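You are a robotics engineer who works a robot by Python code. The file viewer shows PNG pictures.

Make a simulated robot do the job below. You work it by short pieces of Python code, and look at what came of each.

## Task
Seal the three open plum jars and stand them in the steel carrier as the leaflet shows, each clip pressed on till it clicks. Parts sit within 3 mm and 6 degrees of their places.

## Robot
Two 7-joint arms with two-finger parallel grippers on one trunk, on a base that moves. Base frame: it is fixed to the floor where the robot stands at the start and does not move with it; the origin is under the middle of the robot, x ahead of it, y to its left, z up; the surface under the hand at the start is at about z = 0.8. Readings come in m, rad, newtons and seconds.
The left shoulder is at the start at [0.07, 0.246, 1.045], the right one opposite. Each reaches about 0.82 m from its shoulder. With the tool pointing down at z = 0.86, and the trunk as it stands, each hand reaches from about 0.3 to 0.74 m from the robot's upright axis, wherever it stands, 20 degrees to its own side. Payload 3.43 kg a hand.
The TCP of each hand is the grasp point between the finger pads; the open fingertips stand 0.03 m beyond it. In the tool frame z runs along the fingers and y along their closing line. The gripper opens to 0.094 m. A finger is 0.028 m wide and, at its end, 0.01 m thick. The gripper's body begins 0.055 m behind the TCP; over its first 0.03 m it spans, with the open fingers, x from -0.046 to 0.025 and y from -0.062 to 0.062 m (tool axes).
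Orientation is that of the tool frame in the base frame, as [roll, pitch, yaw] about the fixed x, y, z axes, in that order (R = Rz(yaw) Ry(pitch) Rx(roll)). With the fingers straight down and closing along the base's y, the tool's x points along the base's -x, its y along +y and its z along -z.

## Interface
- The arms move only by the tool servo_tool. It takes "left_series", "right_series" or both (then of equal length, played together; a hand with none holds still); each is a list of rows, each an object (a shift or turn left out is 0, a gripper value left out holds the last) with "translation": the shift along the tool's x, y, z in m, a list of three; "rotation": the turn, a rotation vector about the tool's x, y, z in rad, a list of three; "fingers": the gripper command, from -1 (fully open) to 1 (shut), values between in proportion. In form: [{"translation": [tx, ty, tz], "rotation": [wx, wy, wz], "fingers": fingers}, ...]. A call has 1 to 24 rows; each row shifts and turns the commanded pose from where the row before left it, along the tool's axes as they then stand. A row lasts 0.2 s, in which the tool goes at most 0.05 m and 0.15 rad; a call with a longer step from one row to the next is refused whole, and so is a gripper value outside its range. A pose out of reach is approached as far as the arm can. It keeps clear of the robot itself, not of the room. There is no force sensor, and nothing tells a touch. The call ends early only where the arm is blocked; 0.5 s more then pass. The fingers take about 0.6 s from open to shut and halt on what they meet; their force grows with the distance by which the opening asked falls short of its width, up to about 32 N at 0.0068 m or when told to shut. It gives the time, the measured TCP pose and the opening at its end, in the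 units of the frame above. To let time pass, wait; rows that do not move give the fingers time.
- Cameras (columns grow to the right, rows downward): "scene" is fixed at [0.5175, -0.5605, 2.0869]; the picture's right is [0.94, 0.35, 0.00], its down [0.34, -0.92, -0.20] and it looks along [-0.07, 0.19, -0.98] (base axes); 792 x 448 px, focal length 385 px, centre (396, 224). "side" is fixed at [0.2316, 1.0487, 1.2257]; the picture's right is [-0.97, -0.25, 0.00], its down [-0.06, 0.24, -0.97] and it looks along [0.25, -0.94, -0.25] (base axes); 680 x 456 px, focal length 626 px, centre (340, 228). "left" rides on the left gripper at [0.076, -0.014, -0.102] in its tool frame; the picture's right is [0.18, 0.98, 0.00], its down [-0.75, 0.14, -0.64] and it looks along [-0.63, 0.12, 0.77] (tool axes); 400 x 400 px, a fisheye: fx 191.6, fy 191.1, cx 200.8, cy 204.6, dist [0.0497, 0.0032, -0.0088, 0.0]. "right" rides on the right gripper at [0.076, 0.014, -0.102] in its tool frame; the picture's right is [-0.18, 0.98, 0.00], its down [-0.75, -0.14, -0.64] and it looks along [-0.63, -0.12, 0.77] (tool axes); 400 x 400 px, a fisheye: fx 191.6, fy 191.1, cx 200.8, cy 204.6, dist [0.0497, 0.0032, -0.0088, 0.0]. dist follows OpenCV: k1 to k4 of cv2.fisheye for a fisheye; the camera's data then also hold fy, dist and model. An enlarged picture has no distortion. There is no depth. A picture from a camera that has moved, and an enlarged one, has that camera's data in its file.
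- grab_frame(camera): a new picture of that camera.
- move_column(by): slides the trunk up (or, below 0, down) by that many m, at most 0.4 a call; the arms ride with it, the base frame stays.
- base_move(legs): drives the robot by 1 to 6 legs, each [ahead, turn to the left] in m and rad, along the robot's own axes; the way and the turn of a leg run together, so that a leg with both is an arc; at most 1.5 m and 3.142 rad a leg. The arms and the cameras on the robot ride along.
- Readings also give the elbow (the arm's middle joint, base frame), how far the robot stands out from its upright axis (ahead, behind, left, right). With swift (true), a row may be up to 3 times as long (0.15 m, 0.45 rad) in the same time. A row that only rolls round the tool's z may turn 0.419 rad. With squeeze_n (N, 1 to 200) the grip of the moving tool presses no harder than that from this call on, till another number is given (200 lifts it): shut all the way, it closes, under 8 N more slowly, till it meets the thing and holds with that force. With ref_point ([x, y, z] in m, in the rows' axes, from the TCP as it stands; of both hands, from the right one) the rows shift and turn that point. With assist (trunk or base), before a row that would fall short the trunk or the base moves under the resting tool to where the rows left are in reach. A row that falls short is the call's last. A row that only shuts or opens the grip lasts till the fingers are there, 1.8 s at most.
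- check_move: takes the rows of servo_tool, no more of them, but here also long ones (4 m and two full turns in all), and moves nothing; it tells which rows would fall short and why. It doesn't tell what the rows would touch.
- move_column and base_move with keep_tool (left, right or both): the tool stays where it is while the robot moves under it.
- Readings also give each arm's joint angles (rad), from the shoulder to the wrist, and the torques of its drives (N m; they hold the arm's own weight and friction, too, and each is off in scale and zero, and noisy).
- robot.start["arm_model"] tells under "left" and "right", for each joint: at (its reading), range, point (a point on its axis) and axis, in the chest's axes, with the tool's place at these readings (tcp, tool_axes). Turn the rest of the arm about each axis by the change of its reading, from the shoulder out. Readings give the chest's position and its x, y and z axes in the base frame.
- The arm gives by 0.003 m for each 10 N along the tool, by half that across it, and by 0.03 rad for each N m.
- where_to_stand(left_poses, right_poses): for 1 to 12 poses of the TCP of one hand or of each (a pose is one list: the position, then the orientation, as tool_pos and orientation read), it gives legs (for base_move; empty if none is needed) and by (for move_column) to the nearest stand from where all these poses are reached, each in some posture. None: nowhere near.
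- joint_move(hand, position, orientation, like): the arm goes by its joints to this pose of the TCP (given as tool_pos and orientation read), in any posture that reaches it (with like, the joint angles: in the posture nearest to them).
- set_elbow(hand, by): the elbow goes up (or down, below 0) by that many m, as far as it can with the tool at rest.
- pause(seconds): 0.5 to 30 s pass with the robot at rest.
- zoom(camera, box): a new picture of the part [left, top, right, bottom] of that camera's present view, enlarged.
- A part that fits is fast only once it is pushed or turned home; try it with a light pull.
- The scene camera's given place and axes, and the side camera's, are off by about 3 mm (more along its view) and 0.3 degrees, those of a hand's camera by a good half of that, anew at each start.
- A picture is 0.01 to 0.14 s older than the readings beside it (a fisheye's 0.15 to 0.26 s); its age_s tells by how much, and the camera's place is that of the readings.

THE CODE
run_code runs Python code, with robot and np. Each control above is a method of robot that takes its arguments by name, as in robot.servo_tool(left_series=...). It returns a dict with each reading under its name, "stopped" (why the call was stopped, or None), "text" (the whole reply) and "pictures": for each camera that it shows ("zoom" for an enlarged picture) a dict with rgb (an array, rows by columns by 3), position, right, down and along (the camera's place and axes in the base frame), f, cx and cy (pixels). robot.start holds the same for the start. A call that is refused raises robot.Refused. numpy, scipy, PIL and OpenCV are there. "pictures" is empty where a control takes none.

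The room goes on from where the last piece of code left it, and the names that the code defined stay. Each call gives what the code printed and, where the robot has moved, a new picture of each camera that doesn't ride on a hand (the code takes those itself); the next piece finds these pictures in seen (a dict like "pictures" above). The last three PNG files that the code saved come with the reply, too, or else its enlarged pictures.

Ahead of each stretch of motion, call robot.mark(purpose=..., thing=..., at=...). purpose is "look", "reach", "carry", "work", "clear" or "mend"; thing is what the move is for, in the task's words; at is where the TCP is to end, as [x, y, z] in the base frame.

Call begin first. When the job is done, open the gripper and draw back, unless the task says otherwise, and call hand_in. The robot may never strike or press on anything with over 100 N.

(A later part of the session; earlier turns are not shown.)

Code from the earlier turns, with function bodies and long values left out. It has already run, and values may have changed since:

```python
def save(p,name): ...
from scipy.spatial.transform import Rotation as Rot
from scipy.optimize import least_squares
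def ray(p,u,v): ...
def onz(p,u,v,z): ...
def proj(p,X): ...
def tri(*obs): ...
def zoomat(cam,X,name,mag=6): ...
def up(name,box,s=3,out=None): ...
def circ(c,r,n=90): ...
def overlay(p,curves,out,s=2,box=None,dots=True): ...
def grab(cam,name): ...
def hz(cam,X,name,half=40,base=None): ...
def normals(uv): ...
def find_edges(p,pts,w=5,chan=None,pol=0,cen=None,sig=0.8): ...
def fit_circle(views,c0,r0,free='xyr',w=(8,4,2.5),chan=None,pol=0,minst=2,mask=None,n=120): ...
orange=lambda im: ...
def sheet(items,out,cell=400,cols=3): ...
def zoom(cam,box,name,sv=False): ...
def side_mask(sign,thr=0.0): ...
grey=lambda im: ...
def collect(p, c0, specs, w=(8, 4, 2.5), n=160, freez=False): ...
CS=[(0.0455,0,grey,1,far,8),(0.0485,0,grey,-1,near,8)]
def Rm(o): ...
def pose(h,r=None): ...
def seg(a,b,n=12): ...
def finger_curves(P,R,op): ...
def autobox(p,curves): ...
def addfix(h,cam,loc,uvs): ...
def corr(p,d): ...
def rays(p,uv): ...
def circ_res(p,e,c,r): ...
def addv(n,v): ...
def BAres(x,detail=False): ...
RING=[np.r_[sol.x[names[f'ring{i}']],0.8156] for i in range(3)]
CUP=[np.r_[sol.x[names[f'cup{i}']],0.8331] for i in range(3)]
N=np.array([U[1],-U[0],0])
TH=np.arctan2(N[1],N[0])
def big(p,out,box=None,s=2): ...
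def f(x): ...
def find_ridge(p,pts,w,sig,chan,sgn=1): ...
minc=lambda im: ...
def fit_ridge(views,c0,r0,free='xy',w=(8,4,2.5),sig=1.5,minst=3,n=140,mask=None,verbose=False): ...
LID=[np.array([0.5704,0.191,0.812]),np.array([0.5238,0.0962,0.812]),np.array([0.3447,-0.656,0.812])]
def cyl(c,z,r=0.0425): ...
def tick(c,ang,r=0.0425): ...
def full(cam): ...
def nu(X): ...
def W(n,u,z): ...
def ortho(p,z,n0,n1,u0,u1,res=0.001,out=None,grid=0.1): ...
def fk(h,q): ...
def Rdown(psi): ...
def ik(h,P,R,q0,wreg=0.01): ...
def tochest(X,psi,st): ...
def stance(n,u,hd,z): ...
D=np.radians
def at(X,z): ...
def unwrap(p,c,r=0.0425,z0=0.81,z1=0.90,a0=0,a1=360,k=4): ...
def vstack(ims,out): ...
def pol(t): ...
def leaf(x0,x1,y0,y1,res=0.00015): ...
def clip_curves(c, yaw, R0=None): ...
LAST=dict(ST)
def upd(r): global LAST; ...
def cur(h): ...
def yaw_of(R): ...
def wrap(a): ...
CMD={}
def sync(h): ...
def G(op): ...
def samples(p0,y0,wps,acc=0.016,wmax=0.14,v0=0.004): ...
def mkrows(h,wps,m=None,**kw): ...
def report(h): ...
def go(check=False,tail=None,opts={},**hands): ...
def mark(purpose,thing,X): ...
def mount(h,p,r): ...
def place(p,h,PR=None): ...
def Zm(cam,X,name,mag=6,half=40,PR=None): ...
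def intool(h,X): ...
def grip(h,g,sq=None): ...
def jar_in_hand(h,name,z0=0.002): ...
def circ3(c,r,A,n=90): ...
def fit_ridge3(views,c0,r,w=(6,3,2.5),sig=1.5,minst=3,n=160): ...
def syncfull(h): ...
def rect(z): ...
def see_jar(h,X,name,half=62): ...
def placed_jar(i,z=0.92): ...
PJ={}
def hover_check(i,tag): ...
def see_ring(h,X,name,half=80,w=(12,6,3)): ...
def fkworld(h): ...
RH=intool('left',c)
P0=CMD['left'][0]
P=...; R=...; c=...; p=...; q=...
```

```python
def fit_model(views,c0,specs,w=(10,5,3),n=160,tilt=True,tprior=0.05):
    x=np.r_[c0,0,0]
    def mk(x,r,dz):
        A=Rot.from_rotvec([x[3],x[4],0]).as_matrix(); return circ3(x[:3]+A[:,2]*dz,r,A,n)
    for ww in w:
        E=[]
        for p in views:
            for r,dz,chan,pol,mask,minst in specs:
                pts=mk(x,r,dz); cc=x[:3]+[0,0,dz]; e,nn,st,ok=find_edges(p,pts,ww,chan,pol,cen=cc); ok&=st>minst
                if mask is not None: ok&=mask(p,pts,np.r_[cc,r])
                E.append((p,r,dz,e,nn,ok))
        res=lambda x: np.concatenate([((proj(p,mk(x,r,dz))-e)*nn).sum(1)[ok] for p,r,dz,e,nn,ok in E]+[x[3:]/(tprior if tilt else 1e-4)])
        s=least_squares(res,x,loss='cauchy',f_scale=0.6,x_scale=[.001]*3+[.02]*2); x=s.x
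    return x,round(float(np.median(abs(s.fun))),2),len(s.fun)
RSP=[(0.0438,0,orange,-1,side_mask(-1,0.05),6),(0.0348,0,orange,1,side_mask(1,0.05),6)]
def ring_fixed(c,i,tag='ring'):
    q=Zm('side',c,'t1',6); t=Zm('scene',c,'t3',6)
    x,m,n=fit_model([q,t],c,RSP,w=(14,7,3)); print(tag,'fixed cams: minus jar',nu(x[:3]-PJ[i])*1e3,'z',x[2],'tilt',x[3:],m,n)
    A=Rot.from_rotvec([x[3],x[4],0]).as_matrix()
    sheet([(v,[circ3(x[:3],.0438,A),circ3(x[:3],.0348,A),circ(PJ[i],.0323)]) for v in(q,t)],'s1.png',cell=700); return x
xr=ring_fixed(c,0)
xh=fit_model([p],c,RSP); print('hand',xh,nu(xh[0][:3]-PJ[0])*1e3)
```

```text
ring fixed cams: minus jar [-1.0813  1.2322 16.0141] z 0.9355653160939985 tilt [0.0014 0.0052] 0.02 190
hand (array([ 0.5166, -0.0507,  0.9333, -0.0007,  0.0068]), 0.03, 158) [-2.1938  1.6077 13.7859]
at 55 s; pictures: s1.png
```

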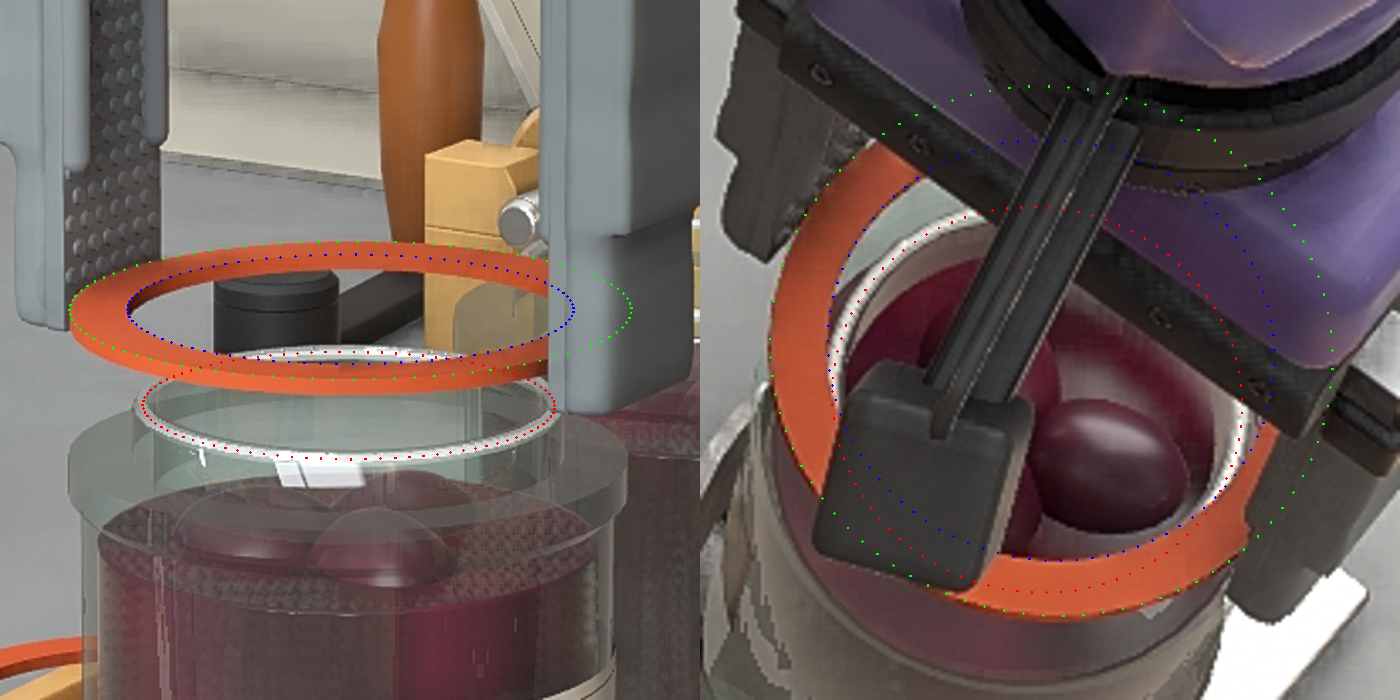

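```python
def nudge(h,d,v=0.006,lead=None,**kw):
    sync(h); P0=CMD[h][0]; d=np.array(d,float); w=[]
    if lead: w.append(dict(p=P0+[d[0],d[1],d[2]*lead],v=v,r=0.002))
    w.append(dict(p=P0+d,v=v)); return go(**{h:w},acc=0.006,v0=0.003,**kw)
d=PJ[0]-xr[:3]; d[2]=0.9255-xr[2]
nudge('left',d,lead=0.5)
xr=ring_fixed(at(PJ[0],0.9255),0)
```

```text
left nu [0.5059 0.1219 0.9486] yaw 91.75 err mm [ 0.5 -0.4  1. ] rot [-0.0043  0.003  -0.    ] open 0.0872 q [ 2.15  0.56  1.24  1.95  1.52  1.68 -1.04] t 55.9
ring fixed cams: minus jar [0.9645 0.2493 5.4793] z 0.92503057530814 tilt [0.0007 0.0059] 0.12 189
at 56 s; pictures: scene, side, s1.png
```

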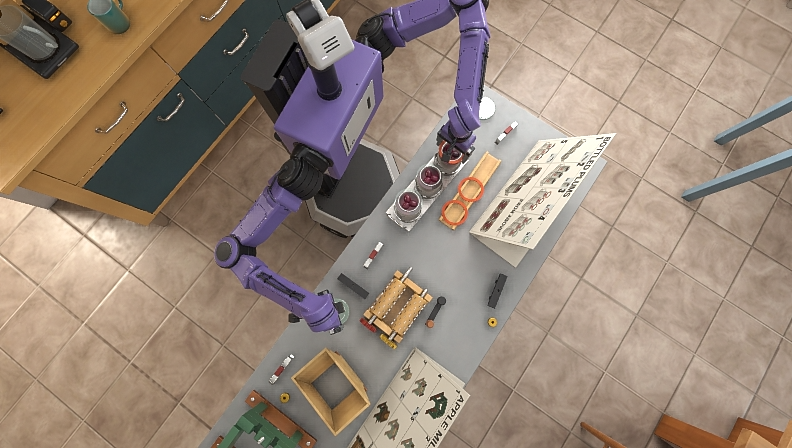

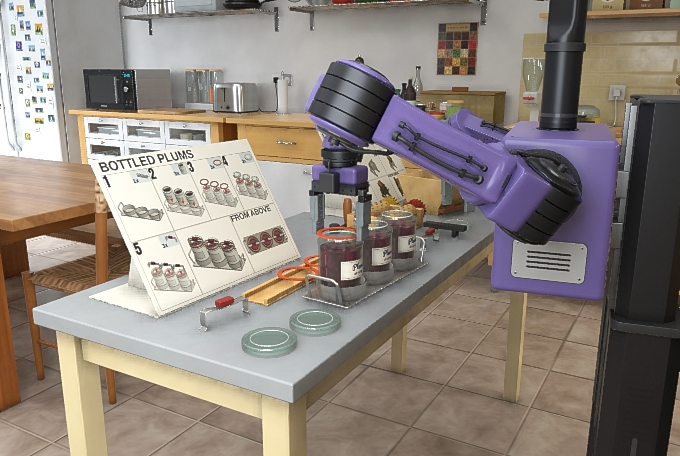

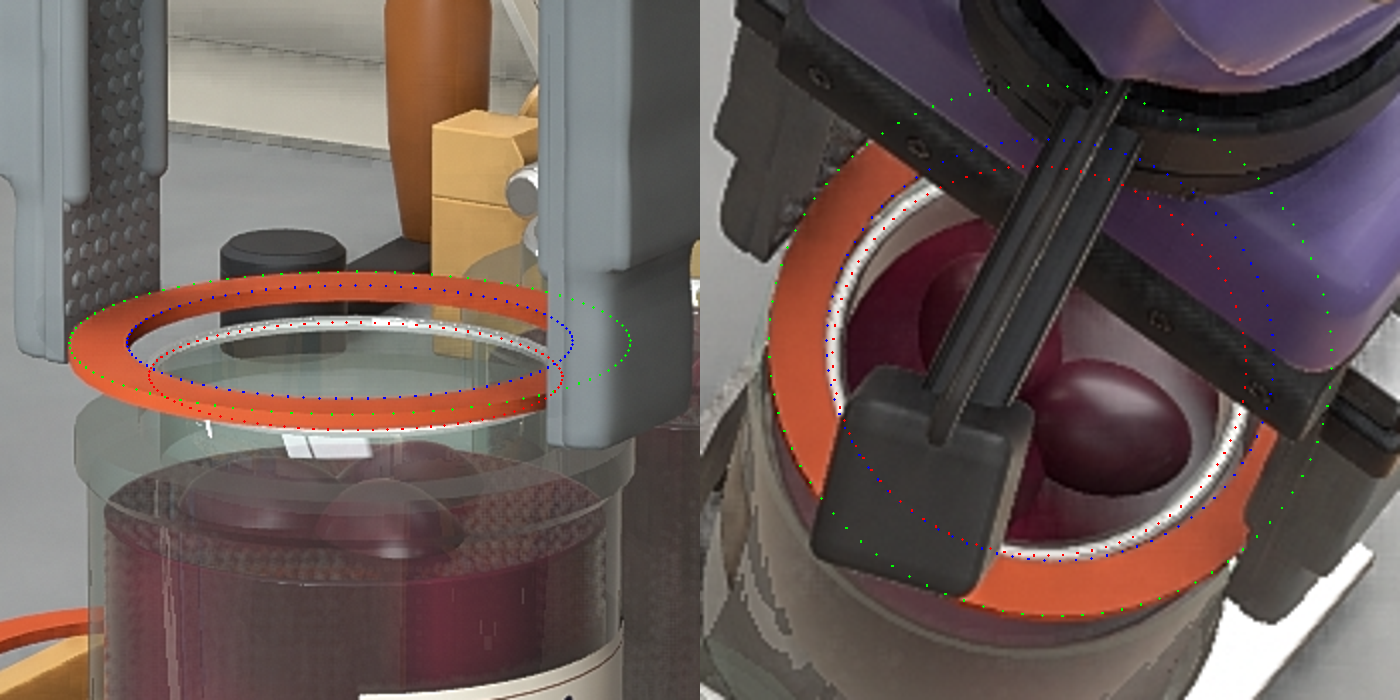

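```python
d=PJ[0]-xr[:3]-N*0.0001; d[2]=0.918-xr[2]
nudge('left',d,v=0.003,lead=0.12)
xr=ring_fixed(at(PJ[0],0.918),0)
```

```text
left nu [0.5045 0.1231 0.9424] yaw 91.69 err mm [-0.4  1.4  0.8] rot [-0.0078  0.0019 -0.001 ] open 0.0872 q [ 2.14  0.56  1.24  1.96  1.51  1.66 -1.03] t 56.7
ring fixed cams: minus jar [-0.0829 -0.2816 -0.2815] z 0.9192697939460718 tilt [-0.0005  0.0047] 0.02 189
at 57 s; pictures: scene, side, s1.png
```

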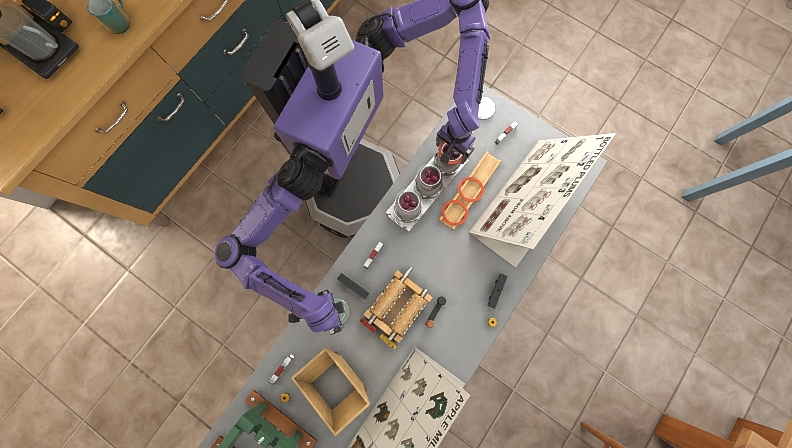

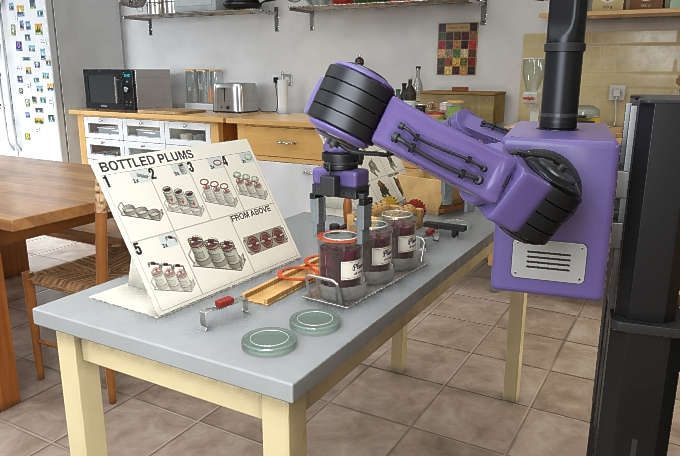

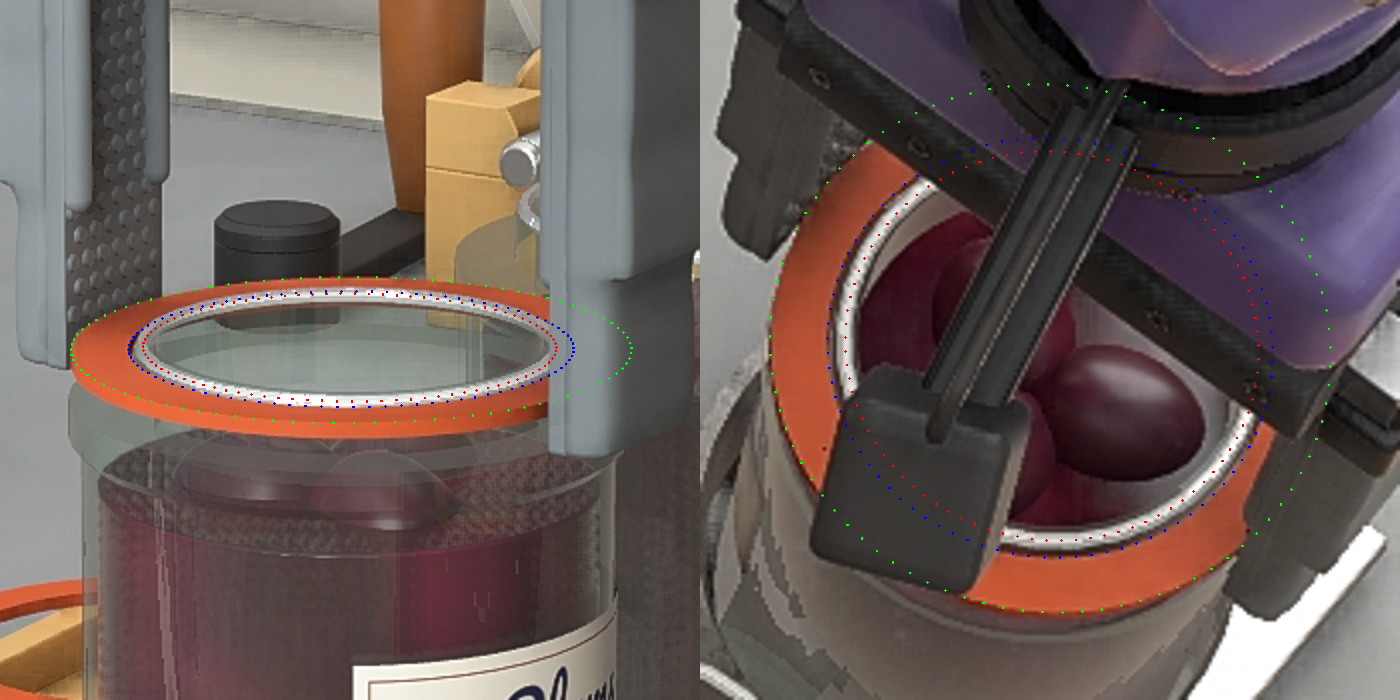

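```python
r=upd(robot.servo_tool(left_series=[{'translation':[0,0,0.0024]},{},{'fingers':-1}])); report('left')
xr=ring_fixed(at(PJ[0],0.914),0)
if abs(xr[2]-0.9142)<0.0012:
    mark('reach','second rubber ring',at(RING[1],0.841))
    sync('left'); P0=CMD['left'][0]
    w=[dict(p=at(P0,0.985),v=0.03,r=0.02),dict(p=at(RING[1],0.985),yaw=94,r=0.028),dict(p=at(RING[1],0.872),v=0.03)]
    r=go(left=w)
    c,p=see_ring('left',RING[1],'v24')
    sheet([(p,[circ(c,.0438),circ(c,.0348)],(0,0,400,400))],'s2.png',cell=600)
```

```text
left nu [0.5053 0.1221 0.9382] yaw 91.69 err mm [ 0.5  0.5 -3.4] rot [-0.0049  0.0043 -0.001 ] open 0.0942 q [ 2.14  0.56  1.23  1.96  1.51  1.66 -1.02] t 57.4
ring fixed cams: minus jar [ 0.0223 -0.2549 -5.5595] z 0.9139917556254045 tilt [0.0012 0.0013] 0.01 192
left nu [0.6268 0.0975 0.8732] yaw 93.81 err mm [-0.2  0.4  1.2] rot [-0.0021 -0.     -0.0033] open 0.0942 q [ 1.91  0.23  1.18  1.41  1.49  1.58 -1.16] t 59.9
ring seen [-0.6004  1.2809 -0.9368] 0.021548610029692772 [112, 56] in tool [-1.0417  0.3329 58.5346]
at 60 s; pictures: scene, side, s1.png, s2.png
```

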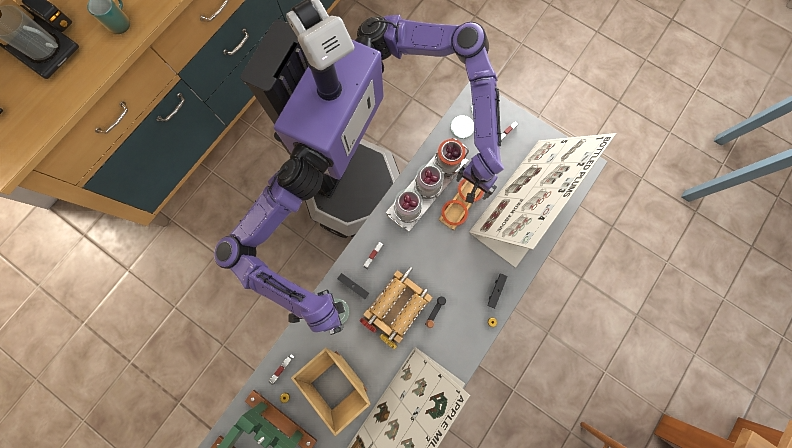

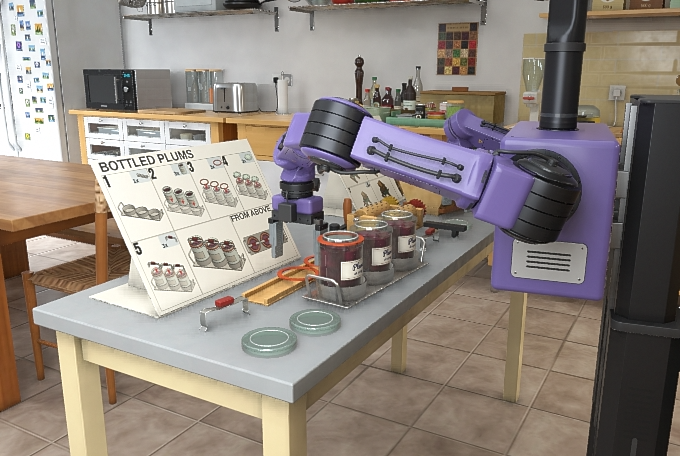

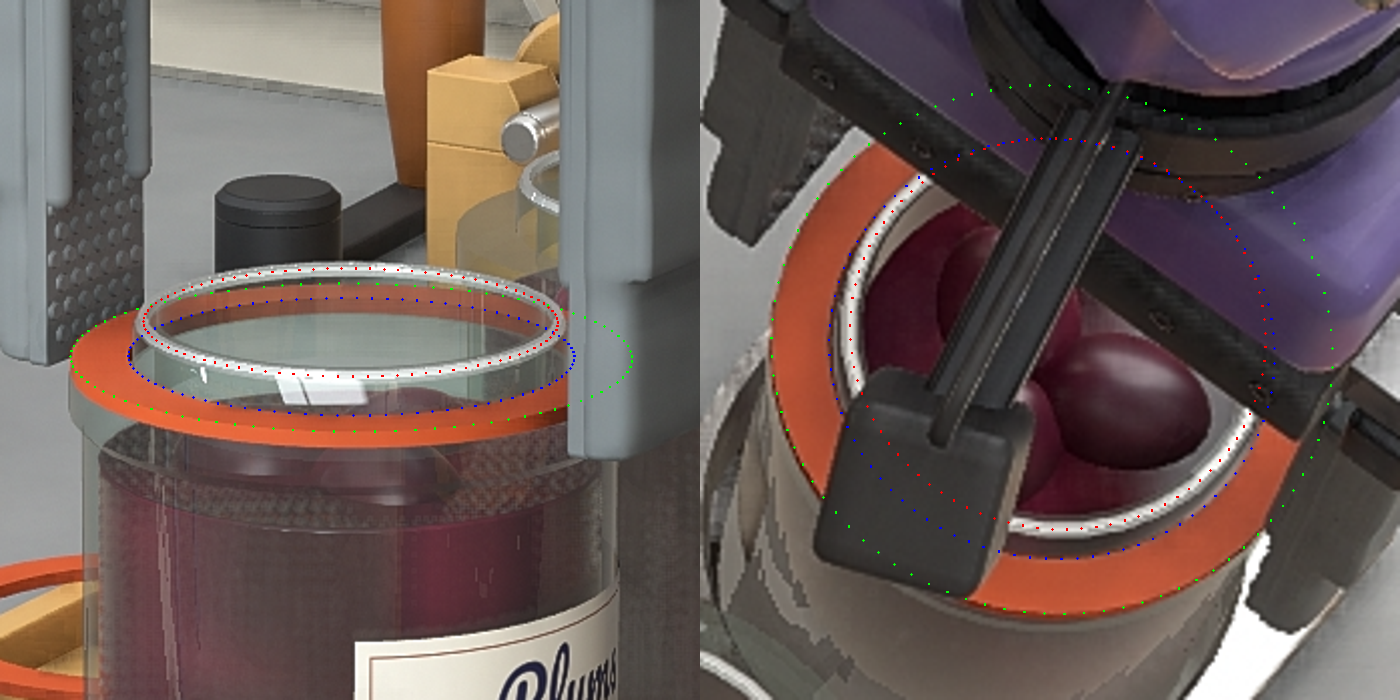

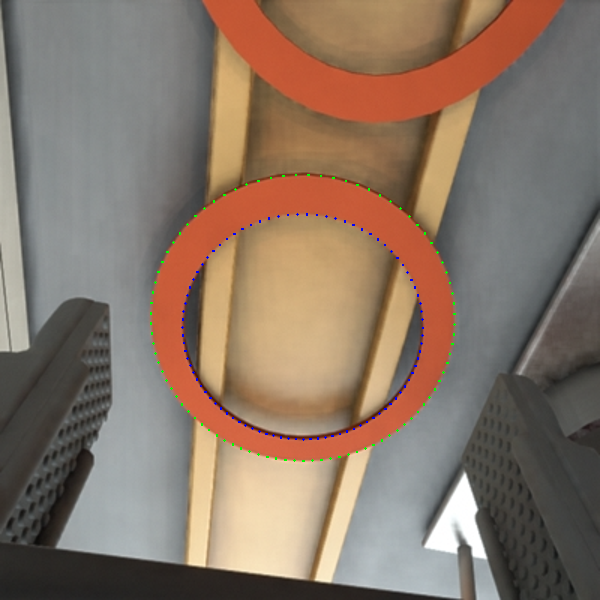

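```python
def take_ring(c,i,name):
    global RH
    sync('left')
    r=go(left=[dict(p=at(c,c[2]+0.047),yaw=94,v=0.012,r=0.005),dict(p=at(c,c[2]+0.0262),v=0.012)],acc=0.007,v0=0.003)
    c,p=see_ring('left',c,'v25',half=90); t=intool('left',c)
    if not(abs(t[0])<0.002 and abs(t[1])<0.002 and 0.023<t[2]<0.0277): return None
    grip('left',1,8)
    c,p=see_ring('left',c,'v26',half=90); RH=intool('left',c)
    if not 0.083<LAST['left_opening']<0.09: return None
    mark('carry',name,at(PJ[i],0.94))
    sync('left'); P0=CMD['left'][0]; tg=PJ[i]-Rdown(TH+D(92))@RH
    w=[dict(p=at(P0,0.985),v=0.035,r=0.028),dict(p=at(tg,0.985),yaw=92,v=0.035,r=0.016),dict(p=at(tg,0.9265+RH[2]),yaw=92,v=0.012)]
    r=go(left=w,acc=0.012)
    return ring_fixed(at(PJ[i],0.928),i)
xr=take_ring(c,1,'second rubber ring')
```

```text
left nu [0.6268 0.0968 0.8403] yaw 94.27 err mm [ 0.3 -1.7 -0.6] rot [-0.0018  0.0011  0.0047] open 0.0942 q [ 1.85  0.23  1.16  1.42  1.47  1.52 -1.12] t 61.2
ring seen [ 0.0041 -1.1256 -0.7365] 0.01820948564687234 [111, 56] in tool [-0.611   0.248  26.3722]
left nu [0.6263 0.0968 0.8409] yaw 94.27 err mm [-0.1 -1.6  0. ] rot [-0.0018  0.0011  0.0047] open 0.0871 q [ 1.86  0.23  1.16  1.42  1.47  1.52 -1.12] t 62.2
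ring seen [-0.3176  0.4137  1.7892] 0.2447139224451062 [111, 56] in tool [-0.9561  0.0963 25.1822]
left nu [0.5034 0.0129 0.9504] yaw 92.21 err mm [-1.6  0.  -1.3] rot [0.0005 0.0015 0.0036] open 0.0871 q [ 2.1   0.25  1.35  1.8   1.55  1.67 -0.84] t 65.3
ring fixed cams: minus jar [0.2416 0.7586 7.2617] z 0.9268821181238076 tilt [-0.001  -0.0075] 0.01 192
at 65 s; pictures: scene, side, s1.png
```

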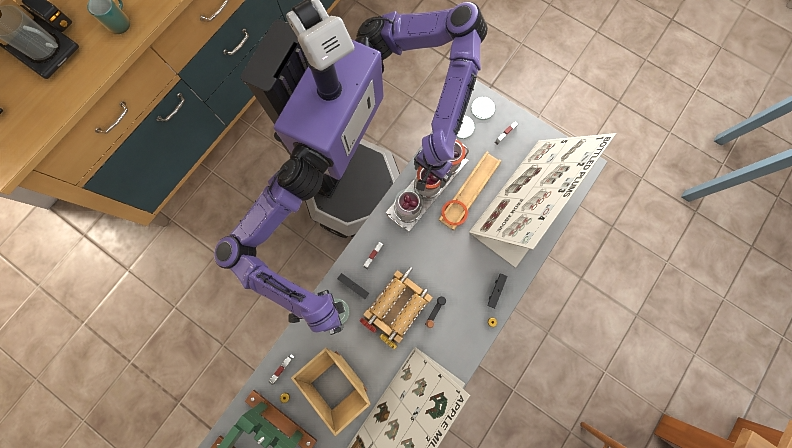

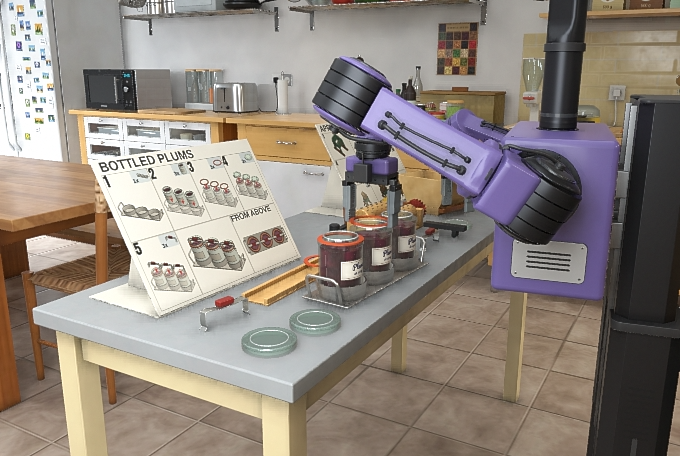

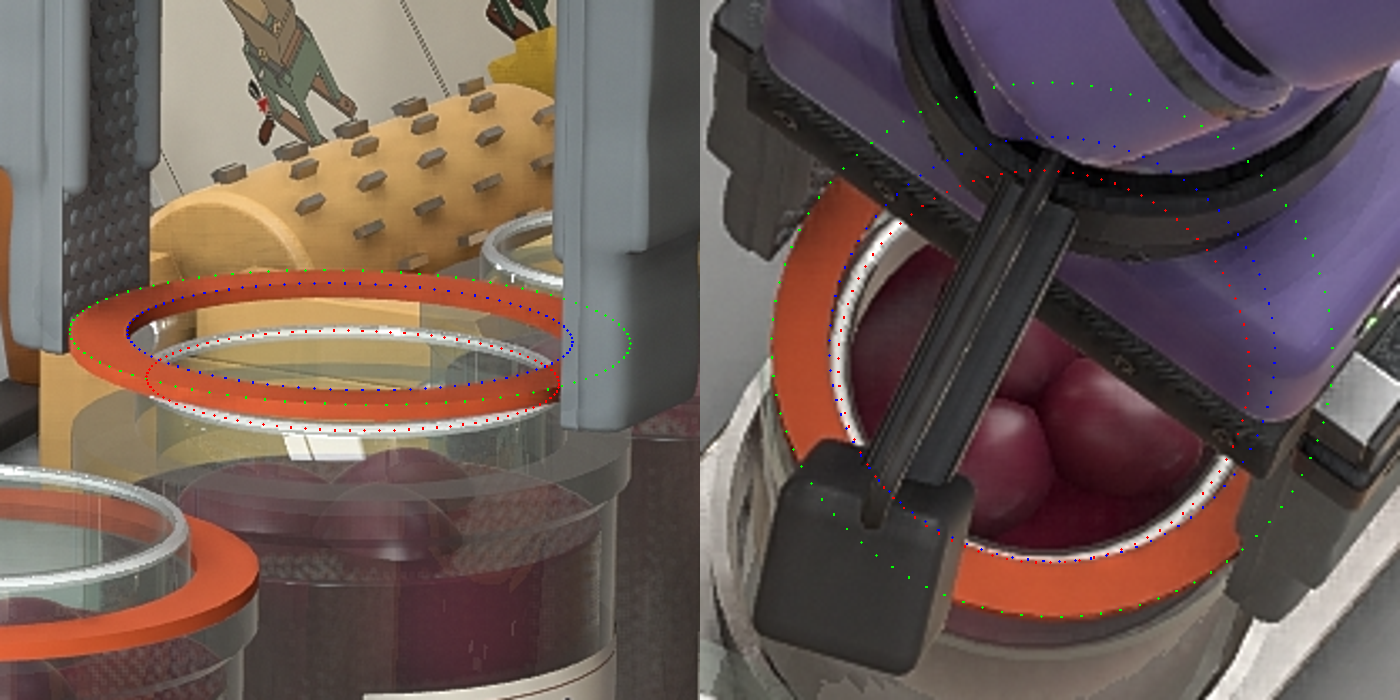

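```python
def seat_ring(xr,i):
    d=PJ[i]-xr[:3]; d[2]=0.9163-xr[2]
    nudge('left',d,v=0.004,lead=0.2)
    x=ring_fixed(at(PJ[i],0.917),i)
    if x[2]<0.9183 and np.hypot(*x[3:])<0.04:
        mark('clear','rubber ring',at(PJ[i],0.985))
        grip('left',-1); x=ring_fixed(at(PJ[i],0.914),i)
    return x
xr=seat_ring(xr,1)
if abs(xr[2]-0.9142)<0.0012 and LAST['left_opening']>0.093:
    mark('reach','third rubber ring',at(RING[2],0.841))
    sync('left'); P0=CMD['left'][0]
    w=[dict(p=at(P0,0.985),v=0.03,r=0.02),dict(p=at(RING[2],0.985),yaw=94,r=0.028),dict(p=at(RING[2],0.872),v=0.03)]
    r=go(left=w)
    c,p=see_ring('left',RING[2],'v27')
    sheet([(p,[circ(c,.0438),circ(c,.0348)],(0,0,400,400))],'s2.png',cell=600)
```

```text
left nu [0.5042 0.0136 0.9425] yaw 92.21 err mm [1.1 1.5 2.7] rot [0.0005 0.0015 0.    ] open 0.0871 q [ 2.08  0.25  1.34  1.8   1.54  1.65 -0.83] t 66.2
ring fixed cams: minus jar [ 0.6296  0.2343 -1.5067] z 0.9181136955108755 tilt [-0.0031 -0.0073] 0.04 175
left nu [0.5043 0.0133 0.9423] yaw 91.75 err mm [1.2 1.2 2.5] rot [ 0.0001  0.0069 -0.008 ] open 0.0941 q [ 2.08  0.24  1.34  1.8   1.55  1.66 -0.84] t 66.8
ring fixed cams: minus jar [-1.6258  0.2333 -5.6164] z 0.914003958977124 tilt [0.0009 0.0014] 0.03 189
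left nu [ 0.6369 -0.0022  0.8693] yaw 94.1 err mm [ 2.1  0.4 -2.7] rot [0.0002 0.0006 0.0017] open 0.0942 q [ 1.86 -0.05  1.22  1.18  1.5   1.62 -1.1 ] t 69.3
ring seen [ 0.6339  0.9325 -2.3562] 0.00793816957281949 [111, 56] in tool [-0.6427  1.4403 56.0571]
at 69 s; pictures: scene, side, s1.png, s2.png
```

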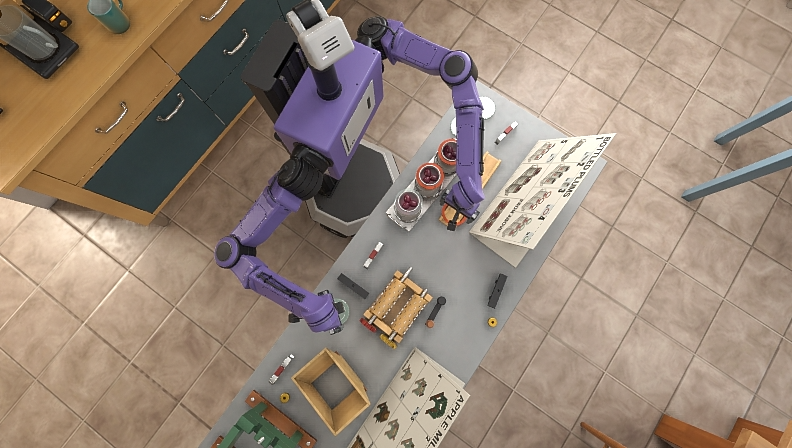

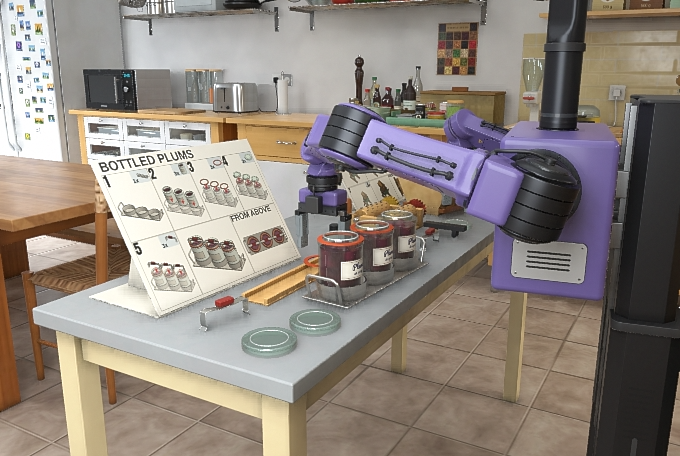

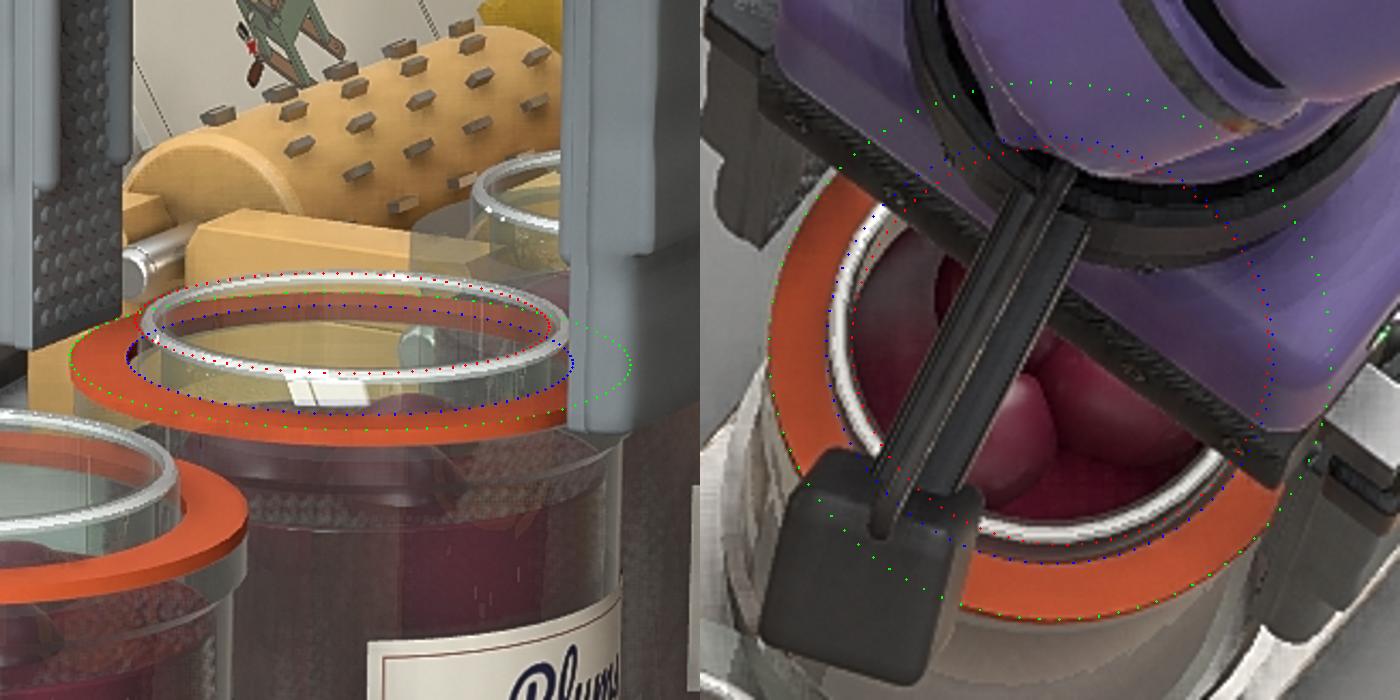

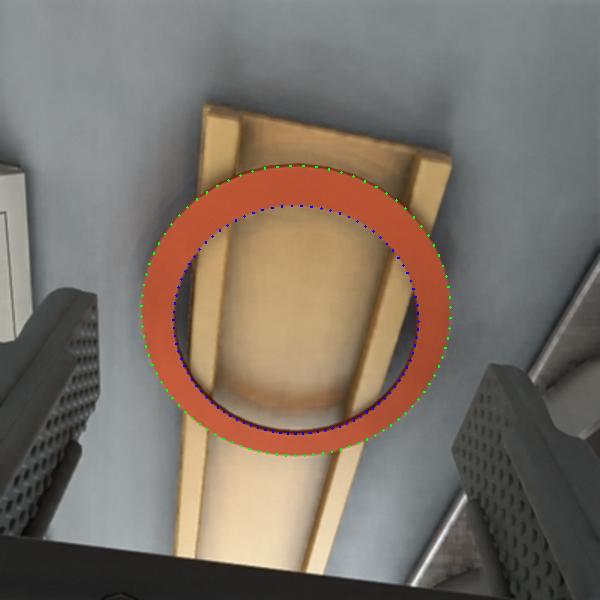

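```python
def survey():
    items=[]
    for i in range(3):
        PJ[i],q,t=placed_jar(i); t=Zm('scene',at(CUP[i],0.88),'t3',6)
        cc=collect(t,CUP[i],[CS[1]],w=(4,3)); print('   cup in scene',nu(cc[0]-CUP[i])*1e3,cc[2])
        items+=[(q,[circ(PJ[i],.0323),circ(PJ[i]-[0,0,.0056],.044)]),(t,[circ(PJ[i],.0323),circ(CUP[i],.0485)])]
    sheet(items[::2]+items[1::2],'s1.png',cell=520)
survey()
```

```text
placed 0 (array([ 0.518 , -0.0529,  0.9196,  0.0323]), 0.25, 229) [ 1.7622  0.254  86.497 ]
   cup in scene [-0.1104 -0.218   0.    ] 0.2512081904521789
placed 1 (array([ 0.4783, -0.1538,  0.9196,  0.0323]), 0.25, 280) [-2.1539 -0.14   86.539 ]
   cup in scene [-0.0884  0.0782  0.    ] 0.21247614703431392
placed 2 (array([ 0.4456, -0.2568,  0.9196,  0.0323]), 0.25, 278) [ 1.2821 -0.2591 86.5411]
   cup in scene [-0.0304  0.0195  0.    ] 0.010850169881582458
at 69 s; pictures: s1.png
```

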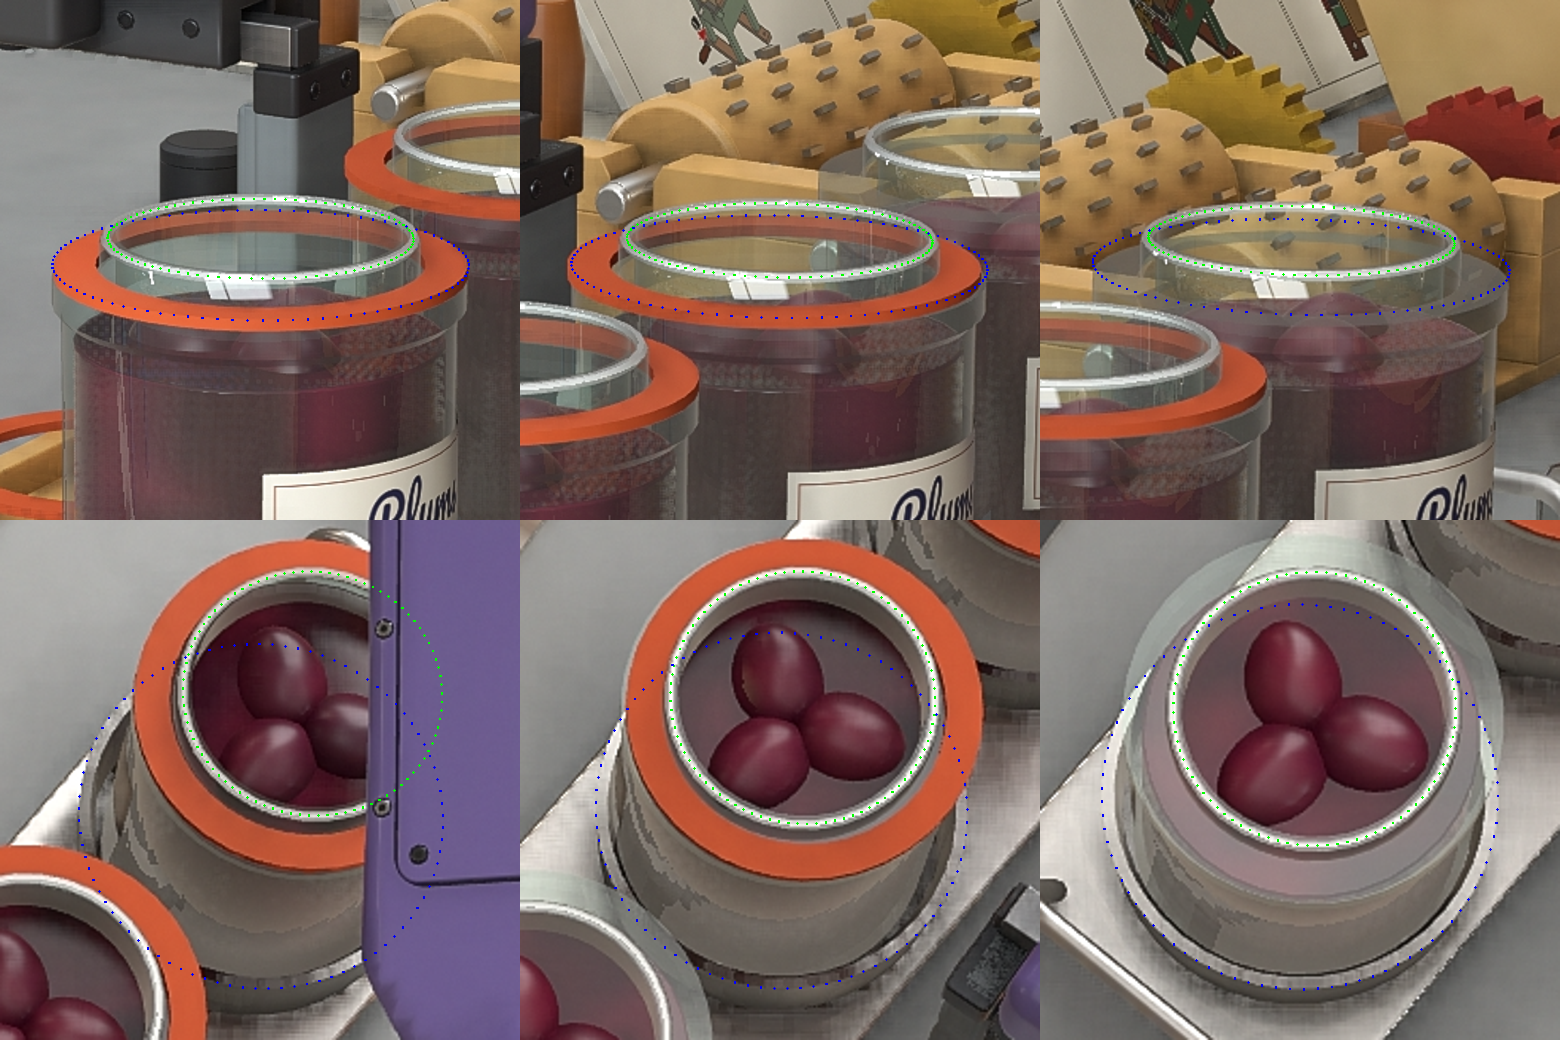

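```python
xr=take_ring(c+[0,0,0.0006],2,'third rubber ring')
```

```text
left nu [ 0.634  -0.0021  0.8405] yaw 94.1 err mm [-1.4 -0.4  0.5] rot [0.0002 0.0006 0.0017] open 0.0942 q [ 1.81 -0.05  1.2   1.19  1.48  1.57 -1.07] t 70.5
ring seen [-1.3032 -0.81   -0.3537] 0.012398517666401748 [112, 56] in tool [ 0.4202 -0.0793 27.0098]
left nu [ 0.6336 -0.0018  0.84  ] yaw 94.1 err mm [-1.8 -0.1 -0. ] rot [0.0002 0.0006 0.0017] open 0.0871 q [ 1.81 -0.05  1.2   1.19  1.48  1.57 -1.06] t 71.5
ring seen [-0.766  -0.0083  1.7165] 0.24260178985408898 [112, 55] in tool [ 0.6804  0.2917 24.7935]
left nu [ 0.5052 -0.0935  0.9514] yaw 91.98 err mm [-0.7  0.   0.1] rot [-0.0036 -0.0016 -0.0004] open 0.0871 q [ 2.08 -0.09  1.41  1.52  1.58  1.69 -0.78] t 74.9
ring fixed cams: minus jar [ 0.3204 -0.3072  9.35  ] z 0.9289911300383507 tilt [0.0024 0.0088] 0.01 190
at 75 s; pictures: scene, side, s1.png
```

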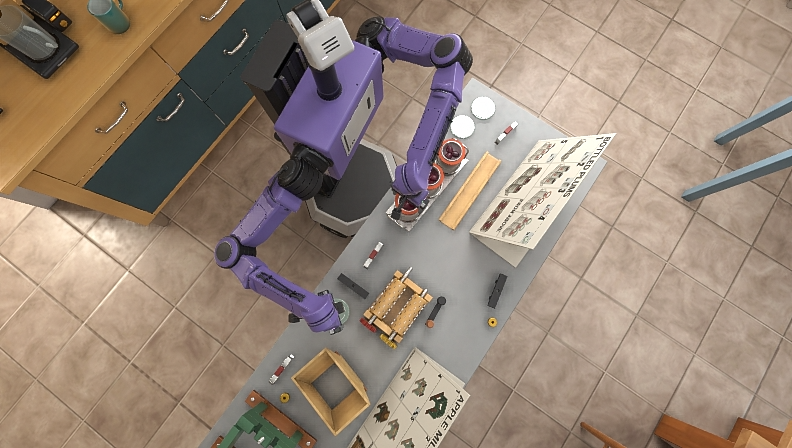

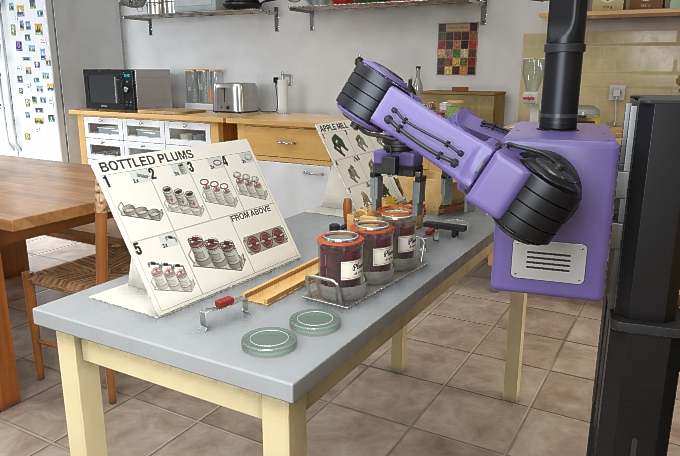

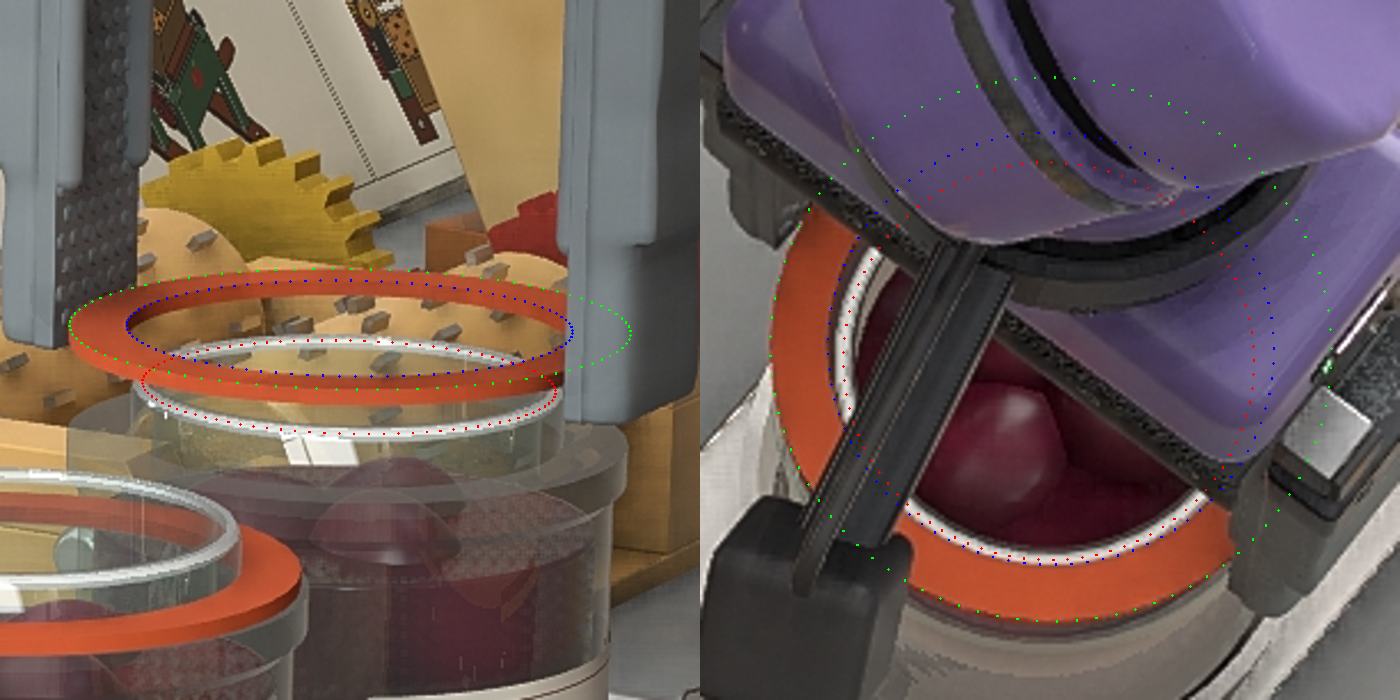

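```python
d=PJ[2]-xr[:3]; d[2]=0.9185-xr[2]
nudge('left',d,v=0.004,lead=0.3)
x=ring_fixed(at(PJ[2],0.919),2)
if x[2]<0.9205 and np.hypot(*x[3:])<0.04:
    mark('clear','third rubber ring',at(PJ[2],0.985))
    grip('left',-1); x=ring_fixed(at(PJ[2],0.914),2)
# the lid's shape, for the next step
p=Zm('side',LID[1]-[0,0,.005],'t1',7)
overlay(p,[circ(LID[1],.0299),circ(at(LID[1],0.8),.0435),circ(at(LID[1],0.8),.035),circ(at(LID[1],0.8065),.0435)],'s2.png',s=2.2)
```

```text
left nu [ 0.5045 -0.0935  0.9427] yaw 91.98 err mm [-0.3 -0.3  1.8] rot [-0.003   0.0003  0.    ] open 0.0871 q [ 2.06 -0.09  1.4   1.53  1.57  1.67 -0.76] t 75.8
ring fixed cams: minus jar [-0.0874 -0.2069 -0.5221] z 0.919118954764749 tilt [0.0007 0.009 ] 0.01 191
left nu [ 0.5053 -0.0936  0.9416] yaw 91.86 err mm [ 0.5 -0.5  0.7] rot [-0.0011 -0.0003 -0.002 ] open 0.0936 q [ 2.06 -0.09  1.4   1.53  1.57  1.67 -0.76] t 76.3
ring fixed cams: minus jar [ 0.0388 -0.3291 -5.6406] z 0.9140005259198086 tilt [0.0009 0.0019] 0.04 191
at 76 s; pictures: scene, side, s1.png, s2.png
```

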